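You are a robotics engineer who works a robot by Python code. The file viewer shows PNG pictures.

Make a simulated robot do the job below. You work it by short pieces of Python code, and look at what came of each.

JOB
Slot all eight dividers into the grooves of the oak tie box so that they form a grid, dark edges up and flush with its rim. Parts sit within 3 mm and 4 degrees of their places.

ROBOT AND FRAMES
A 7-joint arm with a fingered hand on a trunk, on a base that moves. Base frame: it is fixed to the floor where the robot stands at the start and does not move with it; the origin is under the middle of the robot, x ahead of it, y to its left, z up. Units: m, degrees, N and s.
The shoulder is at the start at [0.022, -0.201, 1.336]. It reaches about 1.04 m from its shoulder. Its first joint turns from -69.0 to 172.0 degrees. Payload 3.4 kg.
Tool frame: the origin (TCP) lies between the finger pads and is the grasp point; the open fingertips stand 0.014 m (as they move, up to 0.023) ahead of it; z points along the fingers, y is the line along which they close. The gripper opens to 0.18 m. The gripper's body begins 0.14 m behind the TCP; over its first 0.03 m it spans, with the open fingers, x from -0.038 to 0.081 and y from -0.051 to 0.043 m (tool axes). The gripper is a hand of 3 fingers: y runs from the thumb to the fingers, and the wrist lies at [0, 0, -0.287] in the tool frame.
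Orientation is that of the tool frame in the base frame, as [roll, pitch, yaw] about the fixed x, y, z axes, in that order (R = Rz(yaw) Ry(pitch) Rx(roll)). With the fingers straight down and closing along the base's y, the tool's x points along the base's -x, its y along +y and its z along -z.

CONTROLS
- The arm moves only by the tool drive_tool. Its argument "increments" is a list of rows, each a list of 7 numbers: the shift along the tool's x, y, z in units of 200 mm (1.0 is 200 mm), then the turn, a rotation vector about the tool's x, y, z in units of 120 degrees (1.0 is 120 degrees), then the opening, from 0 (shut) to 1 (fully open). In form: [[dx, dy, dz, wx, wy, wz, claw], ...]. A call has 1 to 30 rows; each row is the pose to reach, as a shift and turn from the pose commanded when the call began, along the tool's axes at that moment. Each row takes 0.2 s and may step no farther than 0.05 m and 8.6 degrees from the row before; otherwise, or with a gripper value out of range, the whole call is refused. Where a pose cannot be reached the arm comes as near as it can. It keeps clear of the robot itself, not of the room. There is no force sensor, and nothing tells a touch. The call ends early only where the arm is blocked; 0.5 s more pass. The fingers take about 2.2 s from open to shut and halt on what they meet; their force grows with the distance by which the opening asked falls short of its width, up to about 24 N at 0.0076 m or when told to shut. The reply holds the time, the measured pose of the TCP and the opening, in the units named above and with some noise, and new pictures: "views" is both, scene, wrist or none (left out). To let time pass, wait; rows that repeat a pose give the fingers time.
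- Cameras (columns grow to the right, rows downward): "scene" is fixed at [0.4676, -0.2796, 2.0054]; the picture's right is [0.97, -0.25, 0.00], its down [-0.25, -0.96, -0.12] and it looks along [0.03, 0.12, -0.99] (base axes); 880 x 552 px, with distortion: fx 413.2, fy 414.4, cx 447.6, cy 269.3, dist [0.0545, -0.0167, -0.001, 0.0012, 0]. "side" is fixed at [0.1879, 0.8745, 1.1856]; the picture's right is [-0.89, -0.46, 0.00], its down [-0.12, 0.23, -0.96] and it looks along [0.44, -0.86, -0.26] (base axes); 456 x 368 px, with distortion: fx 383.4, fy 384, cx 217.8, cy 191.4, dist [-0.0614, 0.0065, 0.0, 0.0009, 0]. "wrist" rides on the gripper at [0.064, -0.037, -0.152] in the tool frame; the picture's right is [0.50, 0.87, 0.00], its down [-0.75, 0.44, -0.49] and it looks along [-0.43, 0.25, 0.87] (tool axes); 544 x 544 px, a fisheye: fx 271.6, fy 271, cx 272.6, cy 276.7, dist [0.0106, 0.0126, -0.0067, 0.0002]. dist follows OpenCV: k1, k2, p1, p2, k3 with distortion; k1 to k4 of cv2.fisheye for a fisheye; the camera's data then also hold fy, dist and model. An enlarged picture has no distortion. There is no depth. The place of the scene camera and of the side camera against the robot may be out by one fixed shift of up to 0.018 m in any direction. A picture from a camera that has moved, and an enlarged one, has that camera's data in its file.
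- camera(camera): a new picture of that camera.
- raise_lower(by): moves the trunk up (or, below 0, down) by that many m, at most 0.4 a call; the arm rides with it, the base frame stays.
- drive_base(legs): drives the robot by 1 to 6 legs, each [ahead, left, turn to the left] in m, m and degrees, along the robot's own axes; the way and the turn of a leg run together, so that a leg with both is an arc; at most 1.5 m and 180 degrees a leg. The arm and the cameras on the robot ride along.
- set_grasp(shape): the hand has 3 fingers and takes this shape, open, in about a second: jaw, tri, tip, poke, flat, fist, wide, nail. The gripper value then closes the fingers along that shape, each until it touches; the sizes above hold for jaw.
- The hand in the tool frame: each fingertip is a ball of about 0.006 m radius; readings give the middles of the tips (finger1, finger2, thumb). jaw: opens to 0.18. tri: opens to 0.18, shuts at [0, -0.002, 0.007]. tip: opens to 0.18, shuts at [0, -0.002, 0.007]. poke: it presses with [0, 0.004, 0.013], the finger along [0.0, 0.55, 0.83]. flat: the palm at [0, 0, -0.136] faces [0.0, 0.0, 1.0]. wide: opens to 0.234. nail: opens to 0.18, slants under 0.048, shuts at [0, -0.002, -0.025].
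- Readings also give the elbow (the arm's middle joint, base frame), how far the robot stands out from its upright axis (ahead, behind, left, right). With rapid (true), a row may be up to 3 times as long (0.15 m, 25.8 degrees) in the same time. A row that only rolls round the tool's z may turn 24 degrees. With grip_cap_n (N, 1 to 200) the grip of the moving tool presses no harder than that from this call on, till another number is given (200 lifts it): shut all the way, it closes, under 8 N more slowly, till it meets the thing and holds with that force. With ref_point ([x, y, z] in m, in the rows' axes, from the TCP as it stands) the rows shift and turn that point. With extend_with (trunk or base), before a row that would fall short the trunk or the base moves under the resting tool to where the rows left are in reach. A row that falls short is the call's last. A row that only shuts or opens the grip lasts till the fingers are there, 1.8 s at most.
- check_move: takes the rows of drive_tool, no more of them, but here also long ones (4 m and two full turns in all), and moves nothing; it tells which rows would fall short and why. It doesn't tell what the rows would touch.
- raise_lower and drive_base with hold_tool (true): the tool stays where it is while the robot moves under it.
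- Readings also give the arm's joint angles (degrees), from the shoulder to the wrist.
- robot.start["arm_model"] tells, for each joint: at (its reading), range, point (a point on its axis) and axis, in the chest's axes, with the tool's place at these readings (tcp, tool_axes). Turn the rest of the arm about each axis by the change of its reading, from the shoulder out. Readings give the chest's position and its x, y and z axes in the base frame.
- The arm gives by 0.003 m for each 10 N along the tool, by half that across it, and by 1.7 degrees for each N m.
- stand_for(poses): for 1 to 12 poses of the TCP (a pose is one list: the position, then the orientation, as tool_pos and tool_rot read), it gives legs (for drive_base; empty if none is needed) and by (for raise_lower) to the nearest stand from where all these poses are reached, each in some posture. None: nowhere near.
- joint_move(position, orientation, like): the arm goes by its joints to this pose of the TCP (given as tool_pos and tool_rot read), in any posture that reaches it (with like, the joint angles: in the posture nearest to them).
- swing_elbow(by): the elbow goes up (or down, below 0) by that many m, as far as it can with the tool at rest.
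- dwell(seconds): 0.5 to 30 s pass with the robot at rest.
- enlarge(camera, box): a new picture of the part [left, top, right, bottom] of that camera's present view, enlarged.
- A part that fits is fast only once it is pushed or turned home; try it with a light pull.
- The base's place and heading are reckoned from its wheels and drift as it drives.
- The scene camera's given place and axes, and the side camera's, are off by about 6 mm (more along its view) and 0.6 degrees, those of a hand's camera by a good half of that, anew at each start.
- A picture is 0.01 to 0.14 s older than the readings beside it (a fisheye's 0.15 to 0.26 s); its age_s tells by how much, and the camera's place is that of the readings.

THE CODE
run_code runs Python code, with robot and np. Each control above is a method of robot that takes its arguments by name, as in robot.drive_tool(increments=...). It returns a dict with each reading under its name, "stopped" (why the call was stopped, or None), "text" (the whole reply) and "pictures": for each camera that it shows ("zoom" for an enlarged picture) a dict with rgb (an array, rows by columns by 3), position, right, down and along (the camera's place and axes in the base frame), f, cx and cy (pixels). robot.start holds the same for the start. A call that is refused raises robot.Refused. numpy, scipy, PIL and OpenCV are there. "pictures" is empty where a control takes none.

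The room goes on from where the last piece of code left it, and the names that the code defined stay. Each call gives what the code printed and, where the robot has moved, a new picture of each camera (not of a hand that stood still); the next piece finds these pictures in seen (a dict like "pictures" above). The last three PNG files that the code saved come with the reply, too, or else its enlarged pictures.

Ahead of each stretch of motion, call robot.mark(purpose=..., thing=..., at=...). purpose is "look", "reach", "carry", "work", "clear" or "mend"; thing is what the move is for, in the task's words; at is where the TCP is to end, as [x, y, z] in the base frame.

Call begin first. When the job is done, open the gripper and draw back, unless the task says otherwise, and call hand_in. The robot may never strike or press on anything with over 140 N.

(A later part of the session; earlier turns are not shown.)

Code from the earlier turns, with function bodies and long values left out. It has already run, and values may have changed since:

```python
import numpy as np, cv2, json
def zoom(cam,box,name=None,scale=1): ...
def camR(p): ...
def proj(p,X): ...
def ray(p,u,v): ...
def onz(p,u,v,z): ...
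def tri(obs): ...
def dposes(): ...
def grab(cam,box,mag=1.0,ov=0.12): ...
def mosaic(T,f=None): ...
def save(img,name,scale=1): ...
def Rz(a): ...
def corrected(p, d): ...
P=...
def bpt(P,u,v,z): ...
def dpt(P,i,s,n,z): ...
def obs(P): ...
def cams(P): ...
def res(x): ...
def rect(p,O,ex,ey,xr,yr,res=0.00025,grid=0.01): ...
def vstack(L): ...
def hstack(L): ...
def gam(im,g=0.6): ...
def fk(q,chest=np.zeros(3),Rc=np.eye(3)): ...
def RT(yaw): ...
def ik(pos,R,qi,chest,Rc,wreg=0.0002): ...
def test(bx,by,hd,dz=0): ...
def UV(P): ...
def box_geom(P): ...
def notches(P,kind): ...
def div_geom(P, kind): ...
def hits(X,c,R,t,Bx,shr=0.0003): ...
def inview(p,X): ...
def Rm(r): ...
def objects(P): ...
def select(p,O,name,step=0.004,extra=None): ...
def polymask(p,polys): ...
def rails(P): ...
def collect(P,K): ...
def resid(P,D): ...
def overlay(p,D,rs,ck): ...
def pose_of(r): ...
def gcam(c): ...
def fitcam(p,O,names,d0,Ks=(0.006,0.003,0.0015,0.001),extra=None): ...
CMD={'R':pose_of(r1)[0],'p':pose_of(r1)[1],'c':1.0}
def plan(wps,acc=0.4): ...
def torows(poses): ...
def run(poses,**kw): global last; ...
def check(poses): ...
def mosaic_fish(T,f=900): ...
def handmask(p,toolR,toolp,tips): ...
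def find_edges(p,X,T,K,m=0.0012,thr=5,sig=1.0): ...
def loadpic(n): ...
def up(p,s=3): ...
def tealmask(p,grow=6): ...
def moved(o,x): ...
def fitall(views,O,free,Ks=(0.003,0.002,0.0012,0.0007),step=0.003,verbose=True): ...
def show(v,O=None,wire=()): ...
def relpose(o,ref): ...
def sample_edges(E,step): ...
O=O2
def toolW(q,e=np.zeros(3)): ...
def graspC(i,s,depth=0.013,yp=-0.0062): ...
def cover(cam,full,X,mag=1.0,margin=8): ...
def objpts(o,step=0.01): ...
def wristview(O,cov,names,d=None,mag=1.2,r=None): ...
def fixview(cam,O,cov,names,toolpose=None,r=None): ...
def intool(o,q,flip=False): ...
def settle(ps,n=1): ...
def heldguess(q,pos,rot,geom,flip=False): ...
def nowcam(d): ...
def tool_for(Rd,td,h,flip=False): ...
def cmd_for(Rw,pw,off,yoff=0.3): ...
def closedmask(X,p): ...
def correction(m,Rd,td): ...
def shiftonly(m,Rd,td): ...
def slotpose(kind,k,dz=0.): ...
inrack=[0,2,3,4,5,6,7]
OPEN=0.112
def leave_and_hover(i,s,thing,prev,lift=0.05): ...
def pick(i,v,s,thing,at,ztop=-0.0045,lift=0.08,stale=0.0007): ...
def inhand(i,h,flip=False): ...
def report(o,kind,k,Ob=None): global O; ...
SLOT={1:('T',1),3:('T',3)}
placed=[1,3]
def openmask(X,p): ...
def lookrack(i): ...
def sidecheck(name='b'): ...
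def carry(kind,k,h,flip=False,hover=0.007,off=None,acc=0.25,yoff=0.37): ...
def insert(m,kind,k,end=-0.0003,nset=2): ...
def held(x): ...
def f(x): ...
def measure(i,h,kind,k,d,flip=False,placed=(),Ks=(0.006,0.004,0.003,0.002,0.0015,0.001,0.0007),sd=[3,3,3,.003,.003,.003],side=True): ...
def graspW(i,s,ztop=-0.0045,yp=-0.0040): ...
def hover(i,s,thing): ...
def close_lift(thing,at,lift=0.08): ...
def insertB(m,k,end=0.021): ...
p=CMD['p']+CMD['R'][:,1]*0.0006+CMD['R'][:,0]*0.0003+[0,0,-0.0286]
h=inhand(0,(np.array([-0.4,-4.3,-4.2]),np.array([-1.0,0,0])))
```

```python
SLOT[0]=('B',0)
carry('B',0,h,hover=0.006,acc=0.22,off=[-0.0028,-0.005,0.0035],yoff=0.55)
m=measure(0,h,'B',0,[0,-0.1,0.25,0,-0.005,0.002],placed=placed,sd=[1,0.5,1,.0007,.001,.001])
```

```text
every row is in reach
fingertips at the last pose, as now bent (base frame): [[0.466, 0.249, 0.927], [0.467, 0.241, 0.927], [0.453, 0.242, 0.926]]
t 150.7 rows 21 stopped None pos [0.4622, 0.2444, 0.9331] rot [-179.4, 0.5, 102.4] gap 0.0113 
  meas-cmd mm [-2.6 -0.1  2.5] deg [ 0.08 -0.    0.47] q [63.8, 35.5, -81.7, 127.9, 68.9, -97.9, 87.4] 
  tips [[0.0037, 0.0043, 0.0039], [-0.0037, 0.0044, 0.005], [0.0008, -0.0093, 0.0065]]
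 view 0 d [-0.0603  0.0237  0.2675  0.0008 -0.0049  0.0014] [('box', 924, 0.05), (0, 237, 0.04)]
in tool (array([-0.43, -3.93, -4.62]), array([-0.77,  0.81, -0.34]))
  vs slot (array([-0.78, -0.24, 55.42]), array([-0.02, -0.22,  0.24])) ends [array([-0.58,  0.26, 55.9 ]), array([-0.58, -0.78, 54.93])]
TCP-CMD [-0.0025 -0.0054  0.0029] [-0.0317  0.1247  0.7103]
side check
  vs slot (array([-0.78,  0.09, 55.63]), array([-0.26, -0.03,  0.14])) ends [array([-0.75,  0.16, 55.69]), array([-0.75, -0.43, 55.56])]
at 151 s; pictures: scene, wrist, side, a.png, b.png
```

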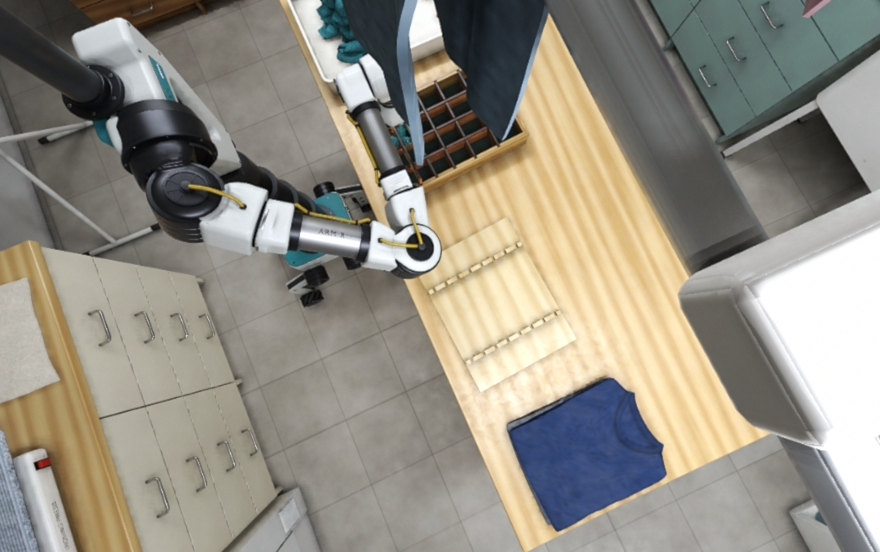

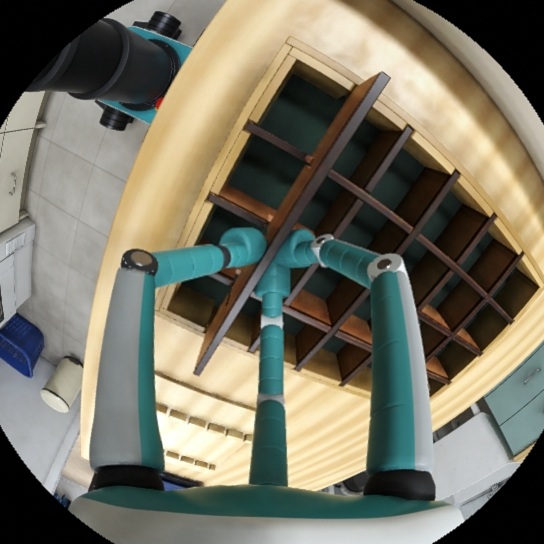

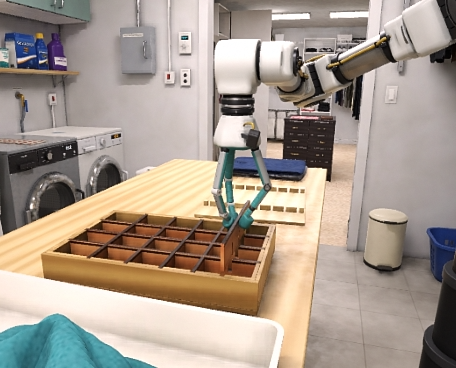

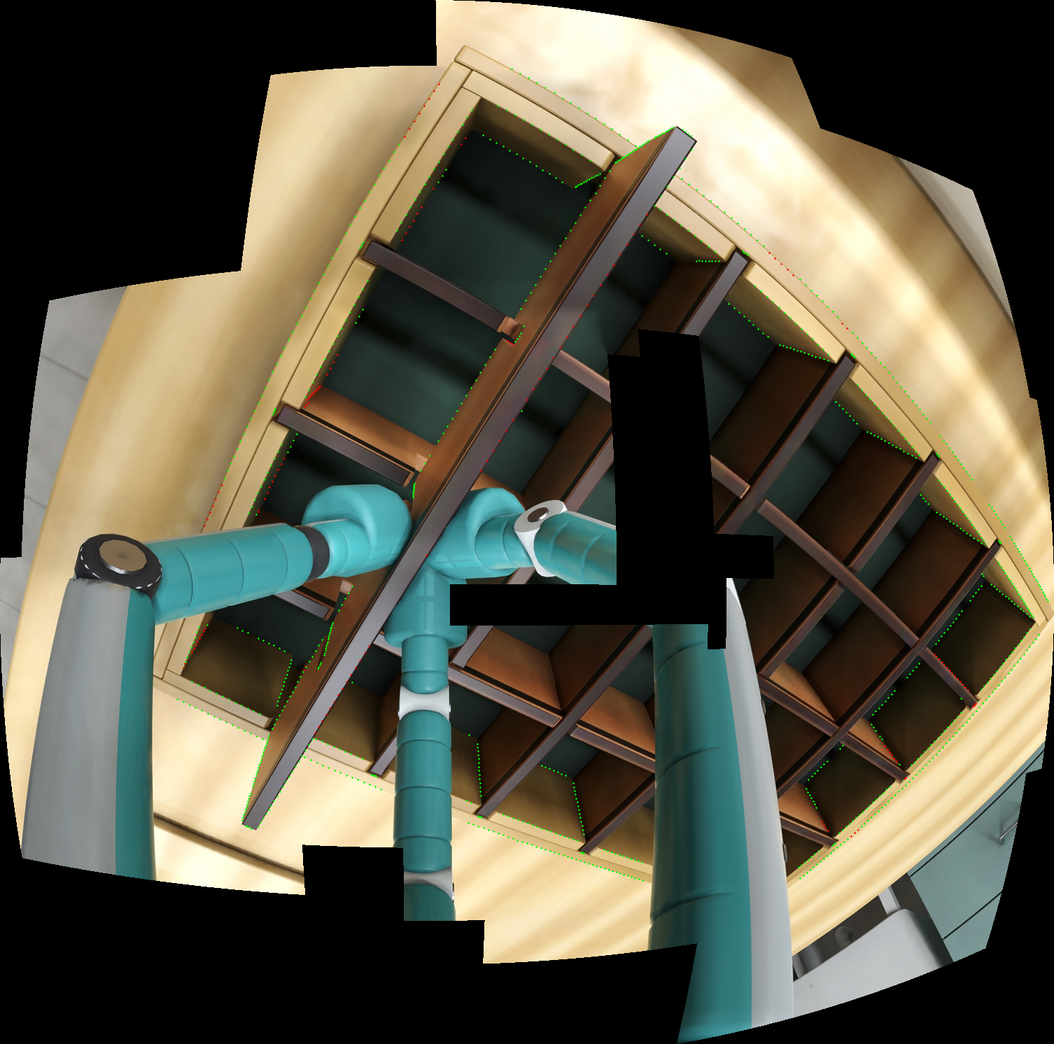

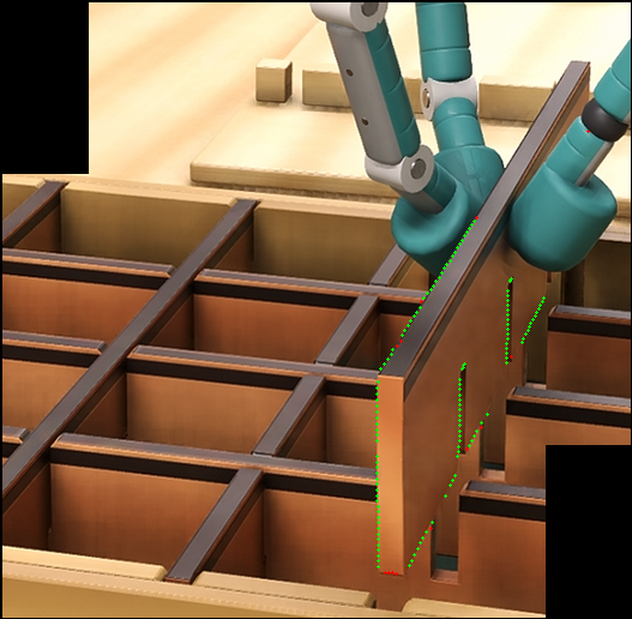

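```python
insertB(m,0)
save(mosaic(grab('side',[175,195,285,295]))['rgb'],'c',1.6)
h=inhand(0,m['h'])
```

```text
t 153.2 rows 10 stopped None pos [0.4621, 0.2465, 0.8979] rot [-179.5, 0.7, 101.6] gap 0.0112 
  meas-cmd mm [-2.3  1.3  1.7] deg [ 0.13 -0.11 -0.08] q [61.5, 35.1, -84.9, 125.7, 64.3, -94.9, 87.0] 
  tips [[0.0038, 0.0035, 0.0054], [-0.0037, 0.0044, 0.005], [0.0008, -0.0093, 0.0065]]
in tool (array([-0.83, -4.  , -3.08]), array([-1.06,  1.11, -0.49])) 204 0.04021593688073283
at 153 s; pictures: scene, wrist, side, c.png, a.png
```

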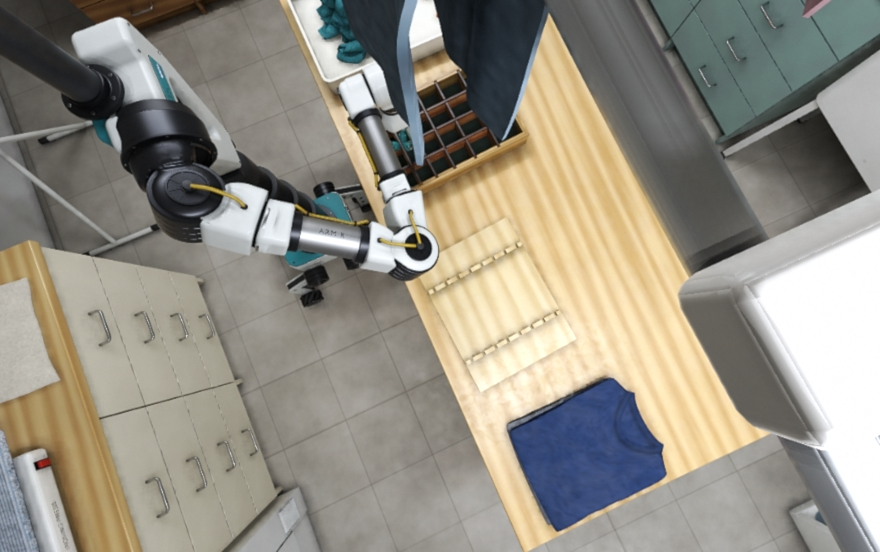

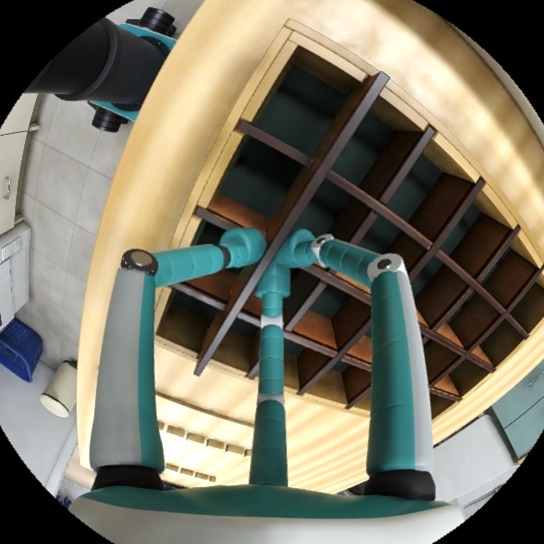

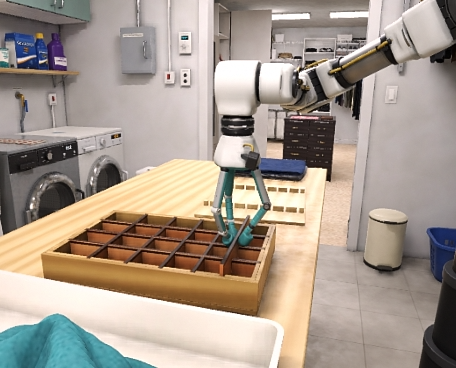

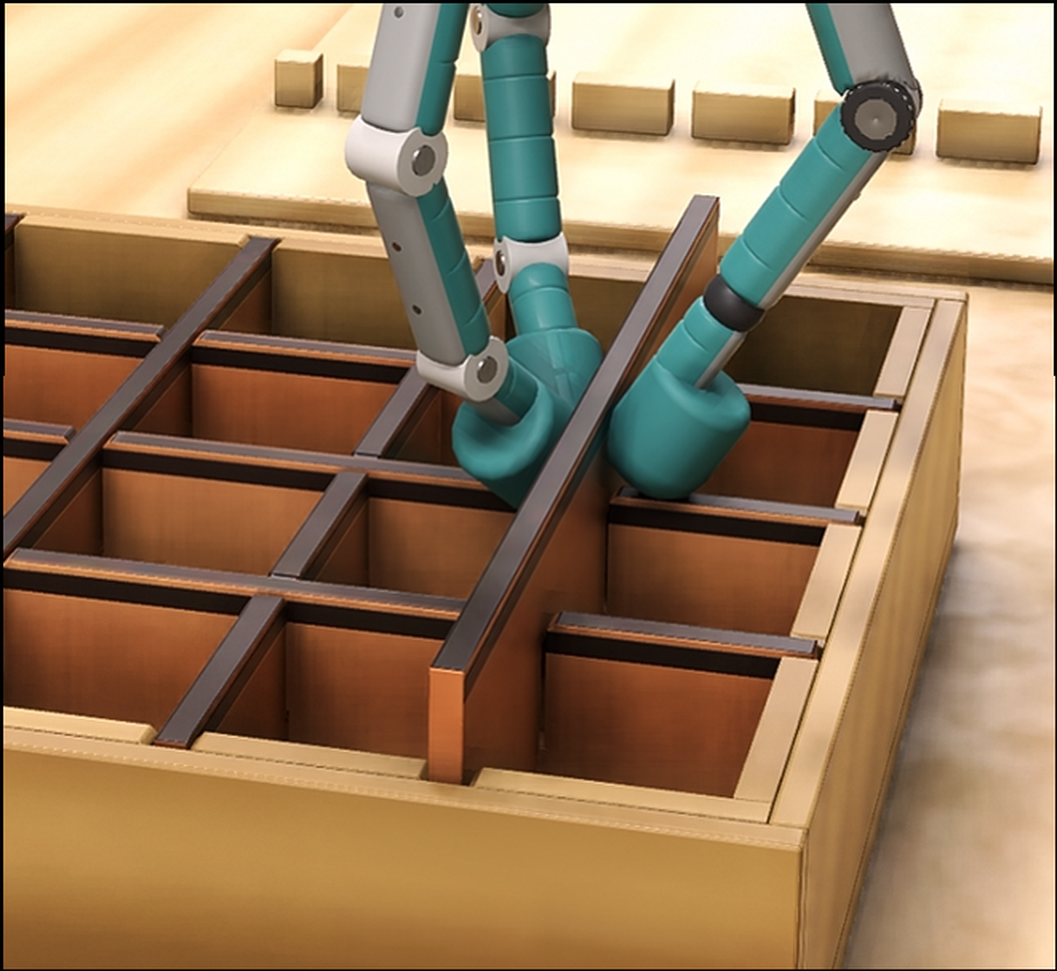

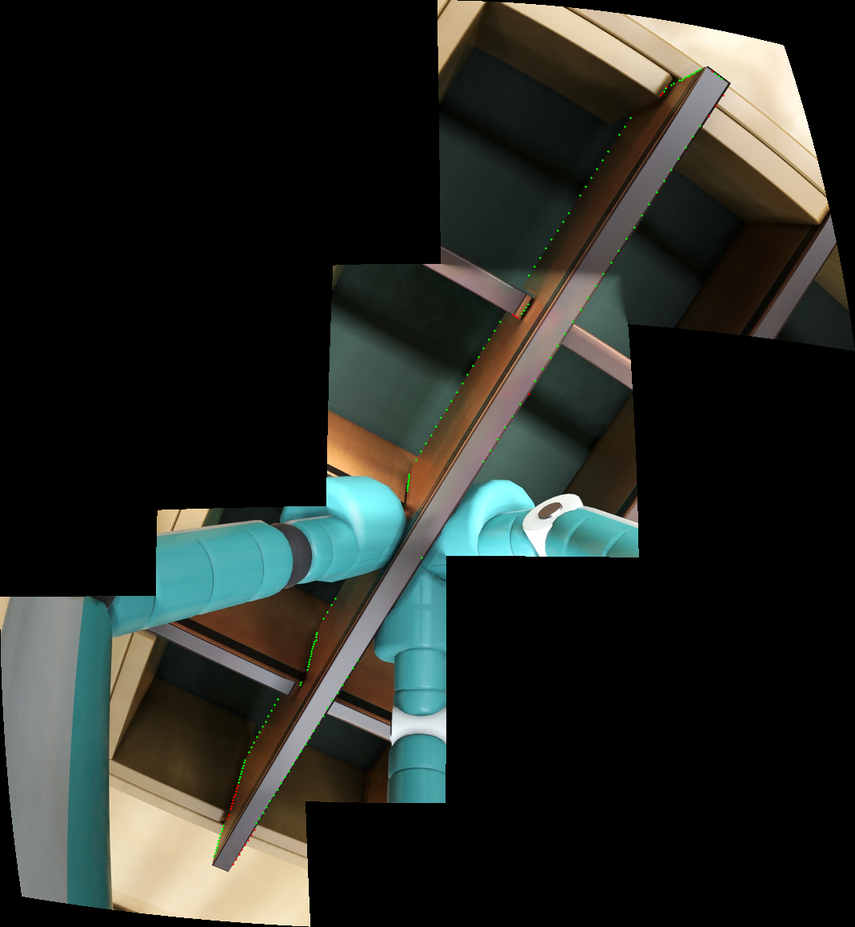

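```python
print(CMD['p'], CMD['c'])
robot.mark(purpose='clear',thing='last short divider with bottom notches',at=[float(x) for x in CMD['p']])
r=run([(CMD['R'],CMD['p'],OPEN)])
O[0]=(*slotpose('B',0),O[0][2]); placed.append(0); inrack.remove(0)
save(mosaic(grab('side',[175,195,285,295]))['rgb'],'a',1.6)
print(placed,inrack)
```

```text
[0.4644 0.2452 0.8962] 0.03333333333333333
t 154.7 rows 1 stopped None pos [0.4612, 0.2458, 0.8973] rot [-179.5, 0.7, 101.6] gap 0.0204 
  meas-cmd mm [-3.2  0.6  1.1] deg [ 0.13 -0.11 -0.08] q [61.5, 35.2, -84.9, 125.7, 64.3, -94.8, 86.9] 
  tips [[0.0131, 0.0076, 0.0062], [-0.0122, 0.0074, 0.0064], [0.0005, -0.0158, 0.0067]]
[1, 3, 2, 5, 7, 6, 4, 0] []
at 155 s; pictures: scene, wrist, side, a.png
```

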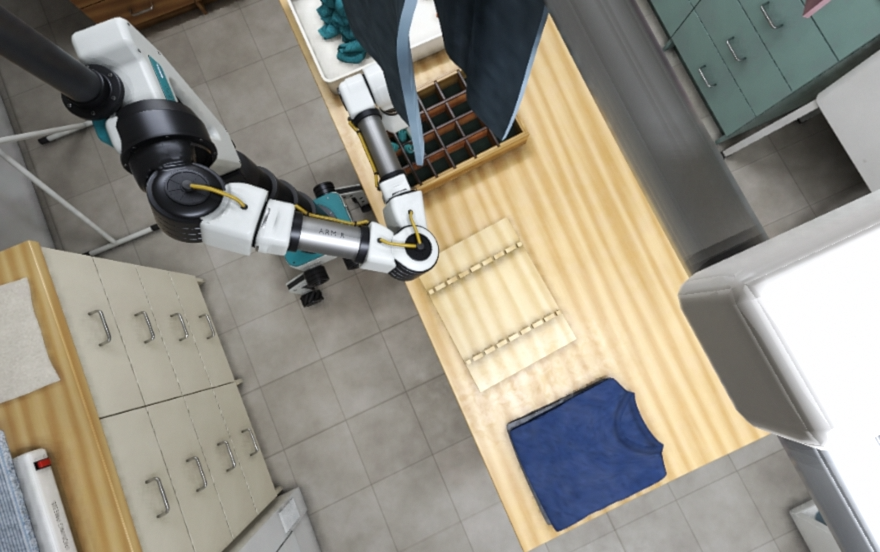

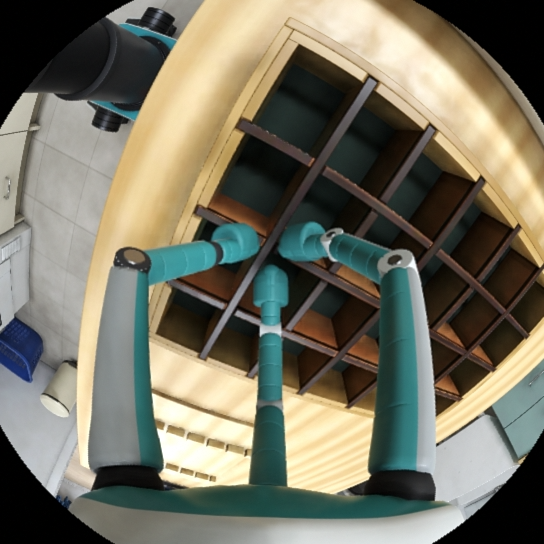

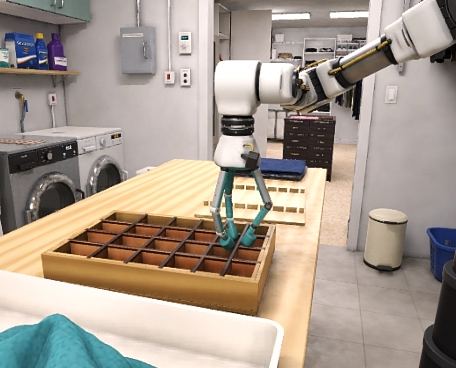

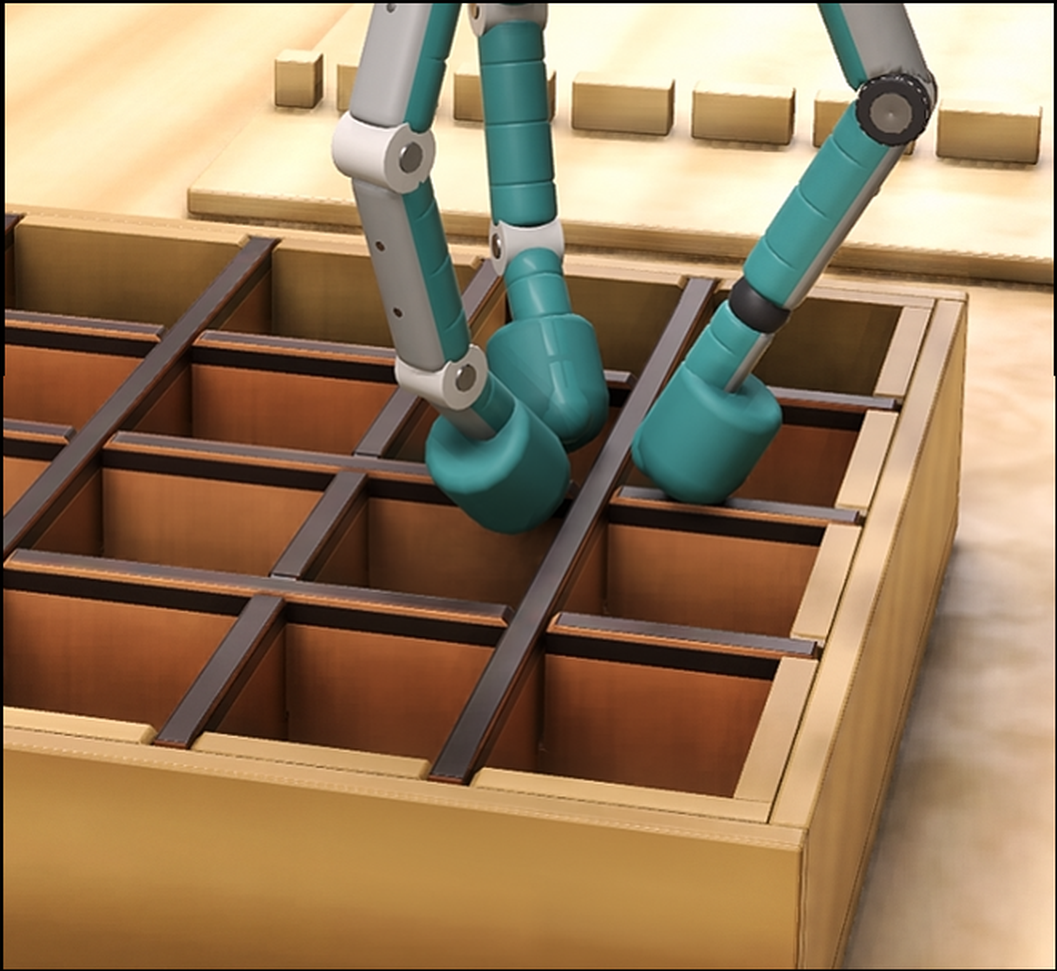

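```python
import inspect
ps=plan([dict(p=CMD['p']+np.array([0,0,0.045]),v=0.02,blend=0.02),dict(p=np.array([0.46,0.0,1.0]),c=1.0)])
print(len(ps))
for R_,p_,c_ in ps: print(np.round(p_,3),round(c_,2))
print(check(ps))
```

```text
10
[0.464 0.245 0.905] 0.11
[0.464 0.245 0.924] 0.11
[0.464 0.236 0.941] 0.14
[0.464 0.206 0.951] 0.25
[0.463 0.162 0.961] 0.41
[0.462 0.119 0.972] 0.57
[0.461 0.075 0.982] 0.73
[0.461 0.034 0.992] 0.88
[0.46  0.008 0.998] 0.97
[0.46 0.   1.  ] 1.0
every row is in reach
fingertips at the last pose, as now bent (base frame): [[0.462, 0.014, 0.994], [0.468, -0.011, 0.995], [0.442, -0.003, 0.995]]
None
at 155 s; pictures: scene, wrist, side
```

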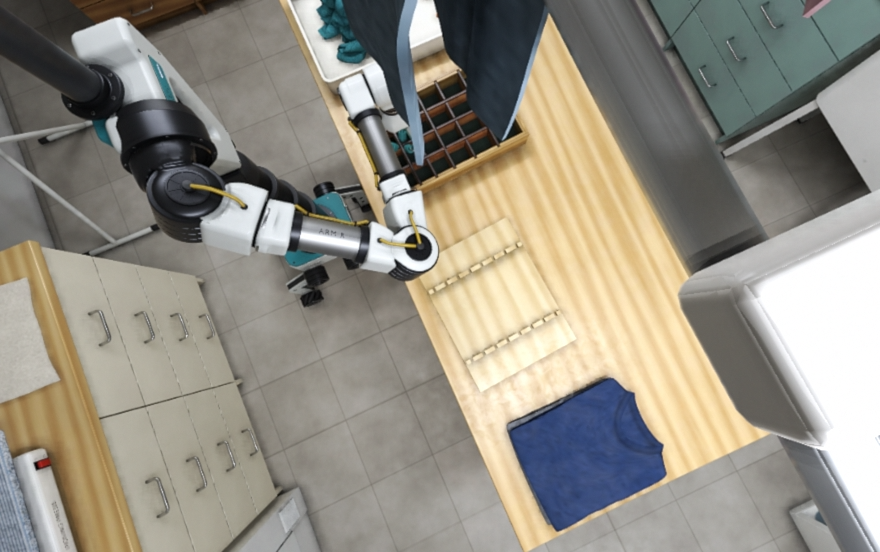

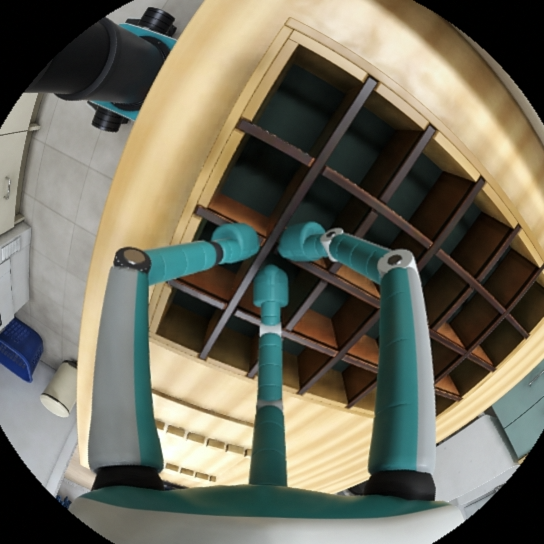

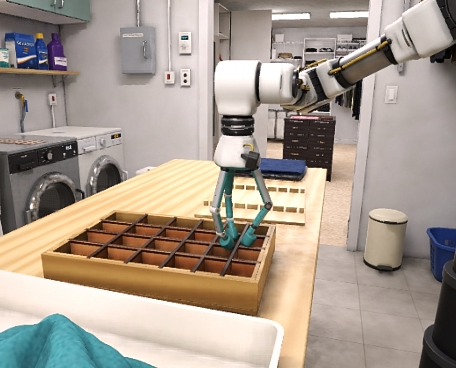

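```python
robot.mark(purpose='clear',thing='tie box with its finished grid',at=[0.46,0.0,1.0])
r=run(ps)
sidecheck()
z=robot.enlarge(camera='scene',box=[345,55,545,210])['pictures']['zoom']
save(z['rgb'],'b',1.0)
save(mosaic(grab('side',[35,195,285,325]))['rgb'],'c',1.0)
```

```text
t 157.3 rows 10 stopped None pos [0.4578, -0.0001, 1.0007] rot [-179.5, 0.7, 101.6] gap 0.121 
  meas-cmd mm [-2.2 -0.1  0.7] deg [ 0.13 -0.11 -0.08] q [64.6, 75.8, -71.5, 142.7, 81.0, -92.0, 64.2] 
  tips [[0.0565, 0.0323, 0.0076], [-0.0555, 0.0323, 0.0081], [0.0, -0.0656, 0.0073]]
 view 0 d [-0.2436  0.4584 -0.2953 -0.0048 -0.0033 -0.007 ] [('box', 809, 0.09), (1, 128, 0.07), (3, 133, 0.04), (2, 155, 0.03), (5, 150, 0.03), (7, 152, 0.04), (6, 90, 0.03), (4, 91, 0.04), (0, 89, 0.04)]
1  vs slot (array([-0.03,  0.38, -0.07]), array([-0.37, -0.07, -0.09])) ends [array([ 0.03, -0.15,  0.09]), array([ 0.03,  0.26, -0.23])]
3  vs slot (array([ 0.01, -0.01,  0.1 ]), array([ 0.16,  0.05, -0.01])) ends [array([-0.04,  0.1 , -0.02]), array([-0.04,  0.16,  0.21])]
2  vs slot (array([ 0.11, -0.05,  0.32]), array([ 0.09, -0.09,  0.  ])) ends [array([0.19, 0.03, 0.6 ]), array([0.19, 0.03, 0.04])]
5  vs slot (array([ 0.44, -0.29,  0.09]), array([ 0.05, -0.08, -0.  ])) ends [array([ 0.51, -0.25,  0.36]), array([ 0.51, -0.24, -0.17])]
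7  vs slot (array([ 0.38, -0.48,  0.02]), array([-0.  , -0.09, -0.  ])) ends [array([ 0.46, -0.49,  0.32]), array([ 0.46, -0.47, -0.27])]
6  vs slot (array([ 0.  , -0.07,  0.2 ]), array([-0.1 ,  0.09, -0.01])) ends [array([-0.07, -0.18,  0.01]), array([-0.07, -0.14,  0.4 ])]
4  vs slot (array([-0.  ,  0.09,  0.4 ]), array([-0.54,  0.  , -0.16])) ends [array([-0.  , -0.74,  0.39]), array([-0.  , -0.03,  0.4 ])]
0  vs slot (array([-0.01,  0.51,  0.64]), array([-0.08, -0.04, -0.1 ])) ends [array([0.03, 0.22, 0.73]), array([0.03, 0.67, 0.55])]
at 158 s; pictures: scene, wrist, side, b.png, c.png
```

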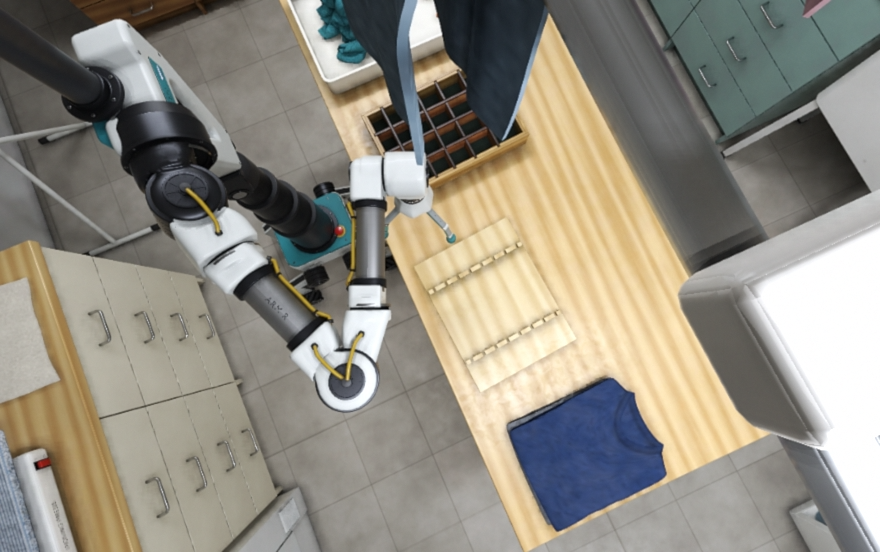

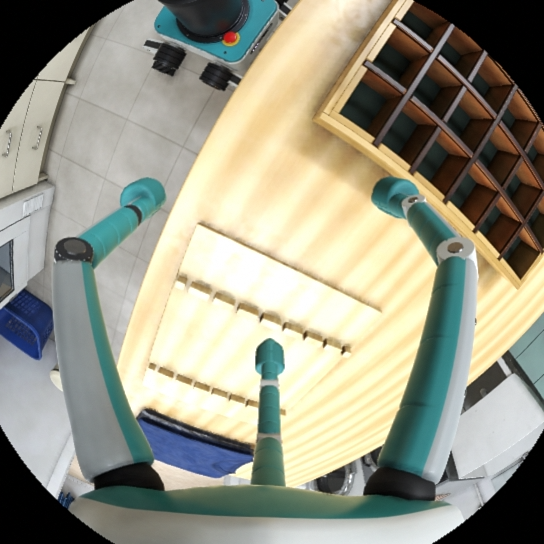

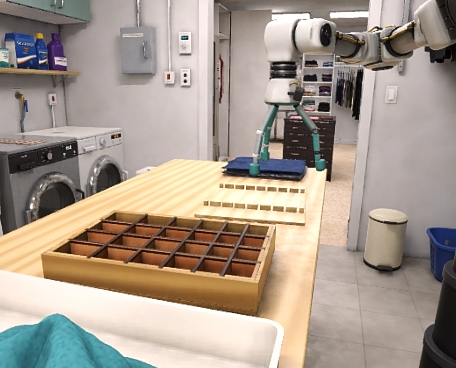

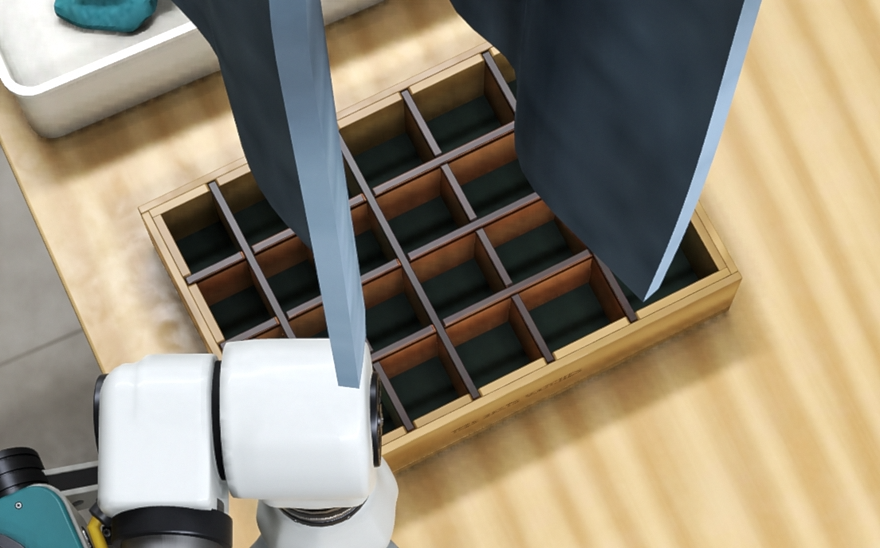

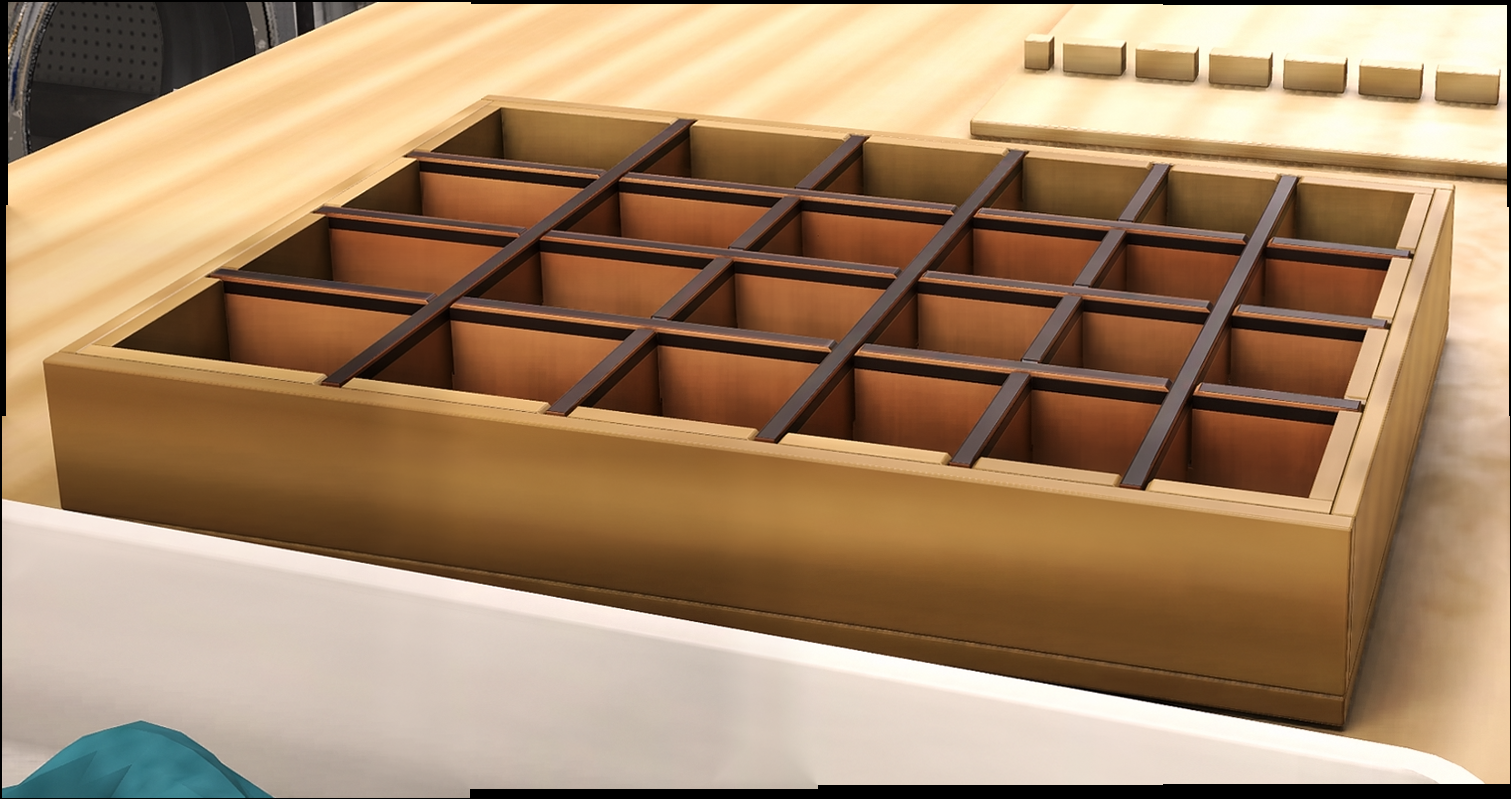

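Request:
hand_in()

```text
Handed in.
```

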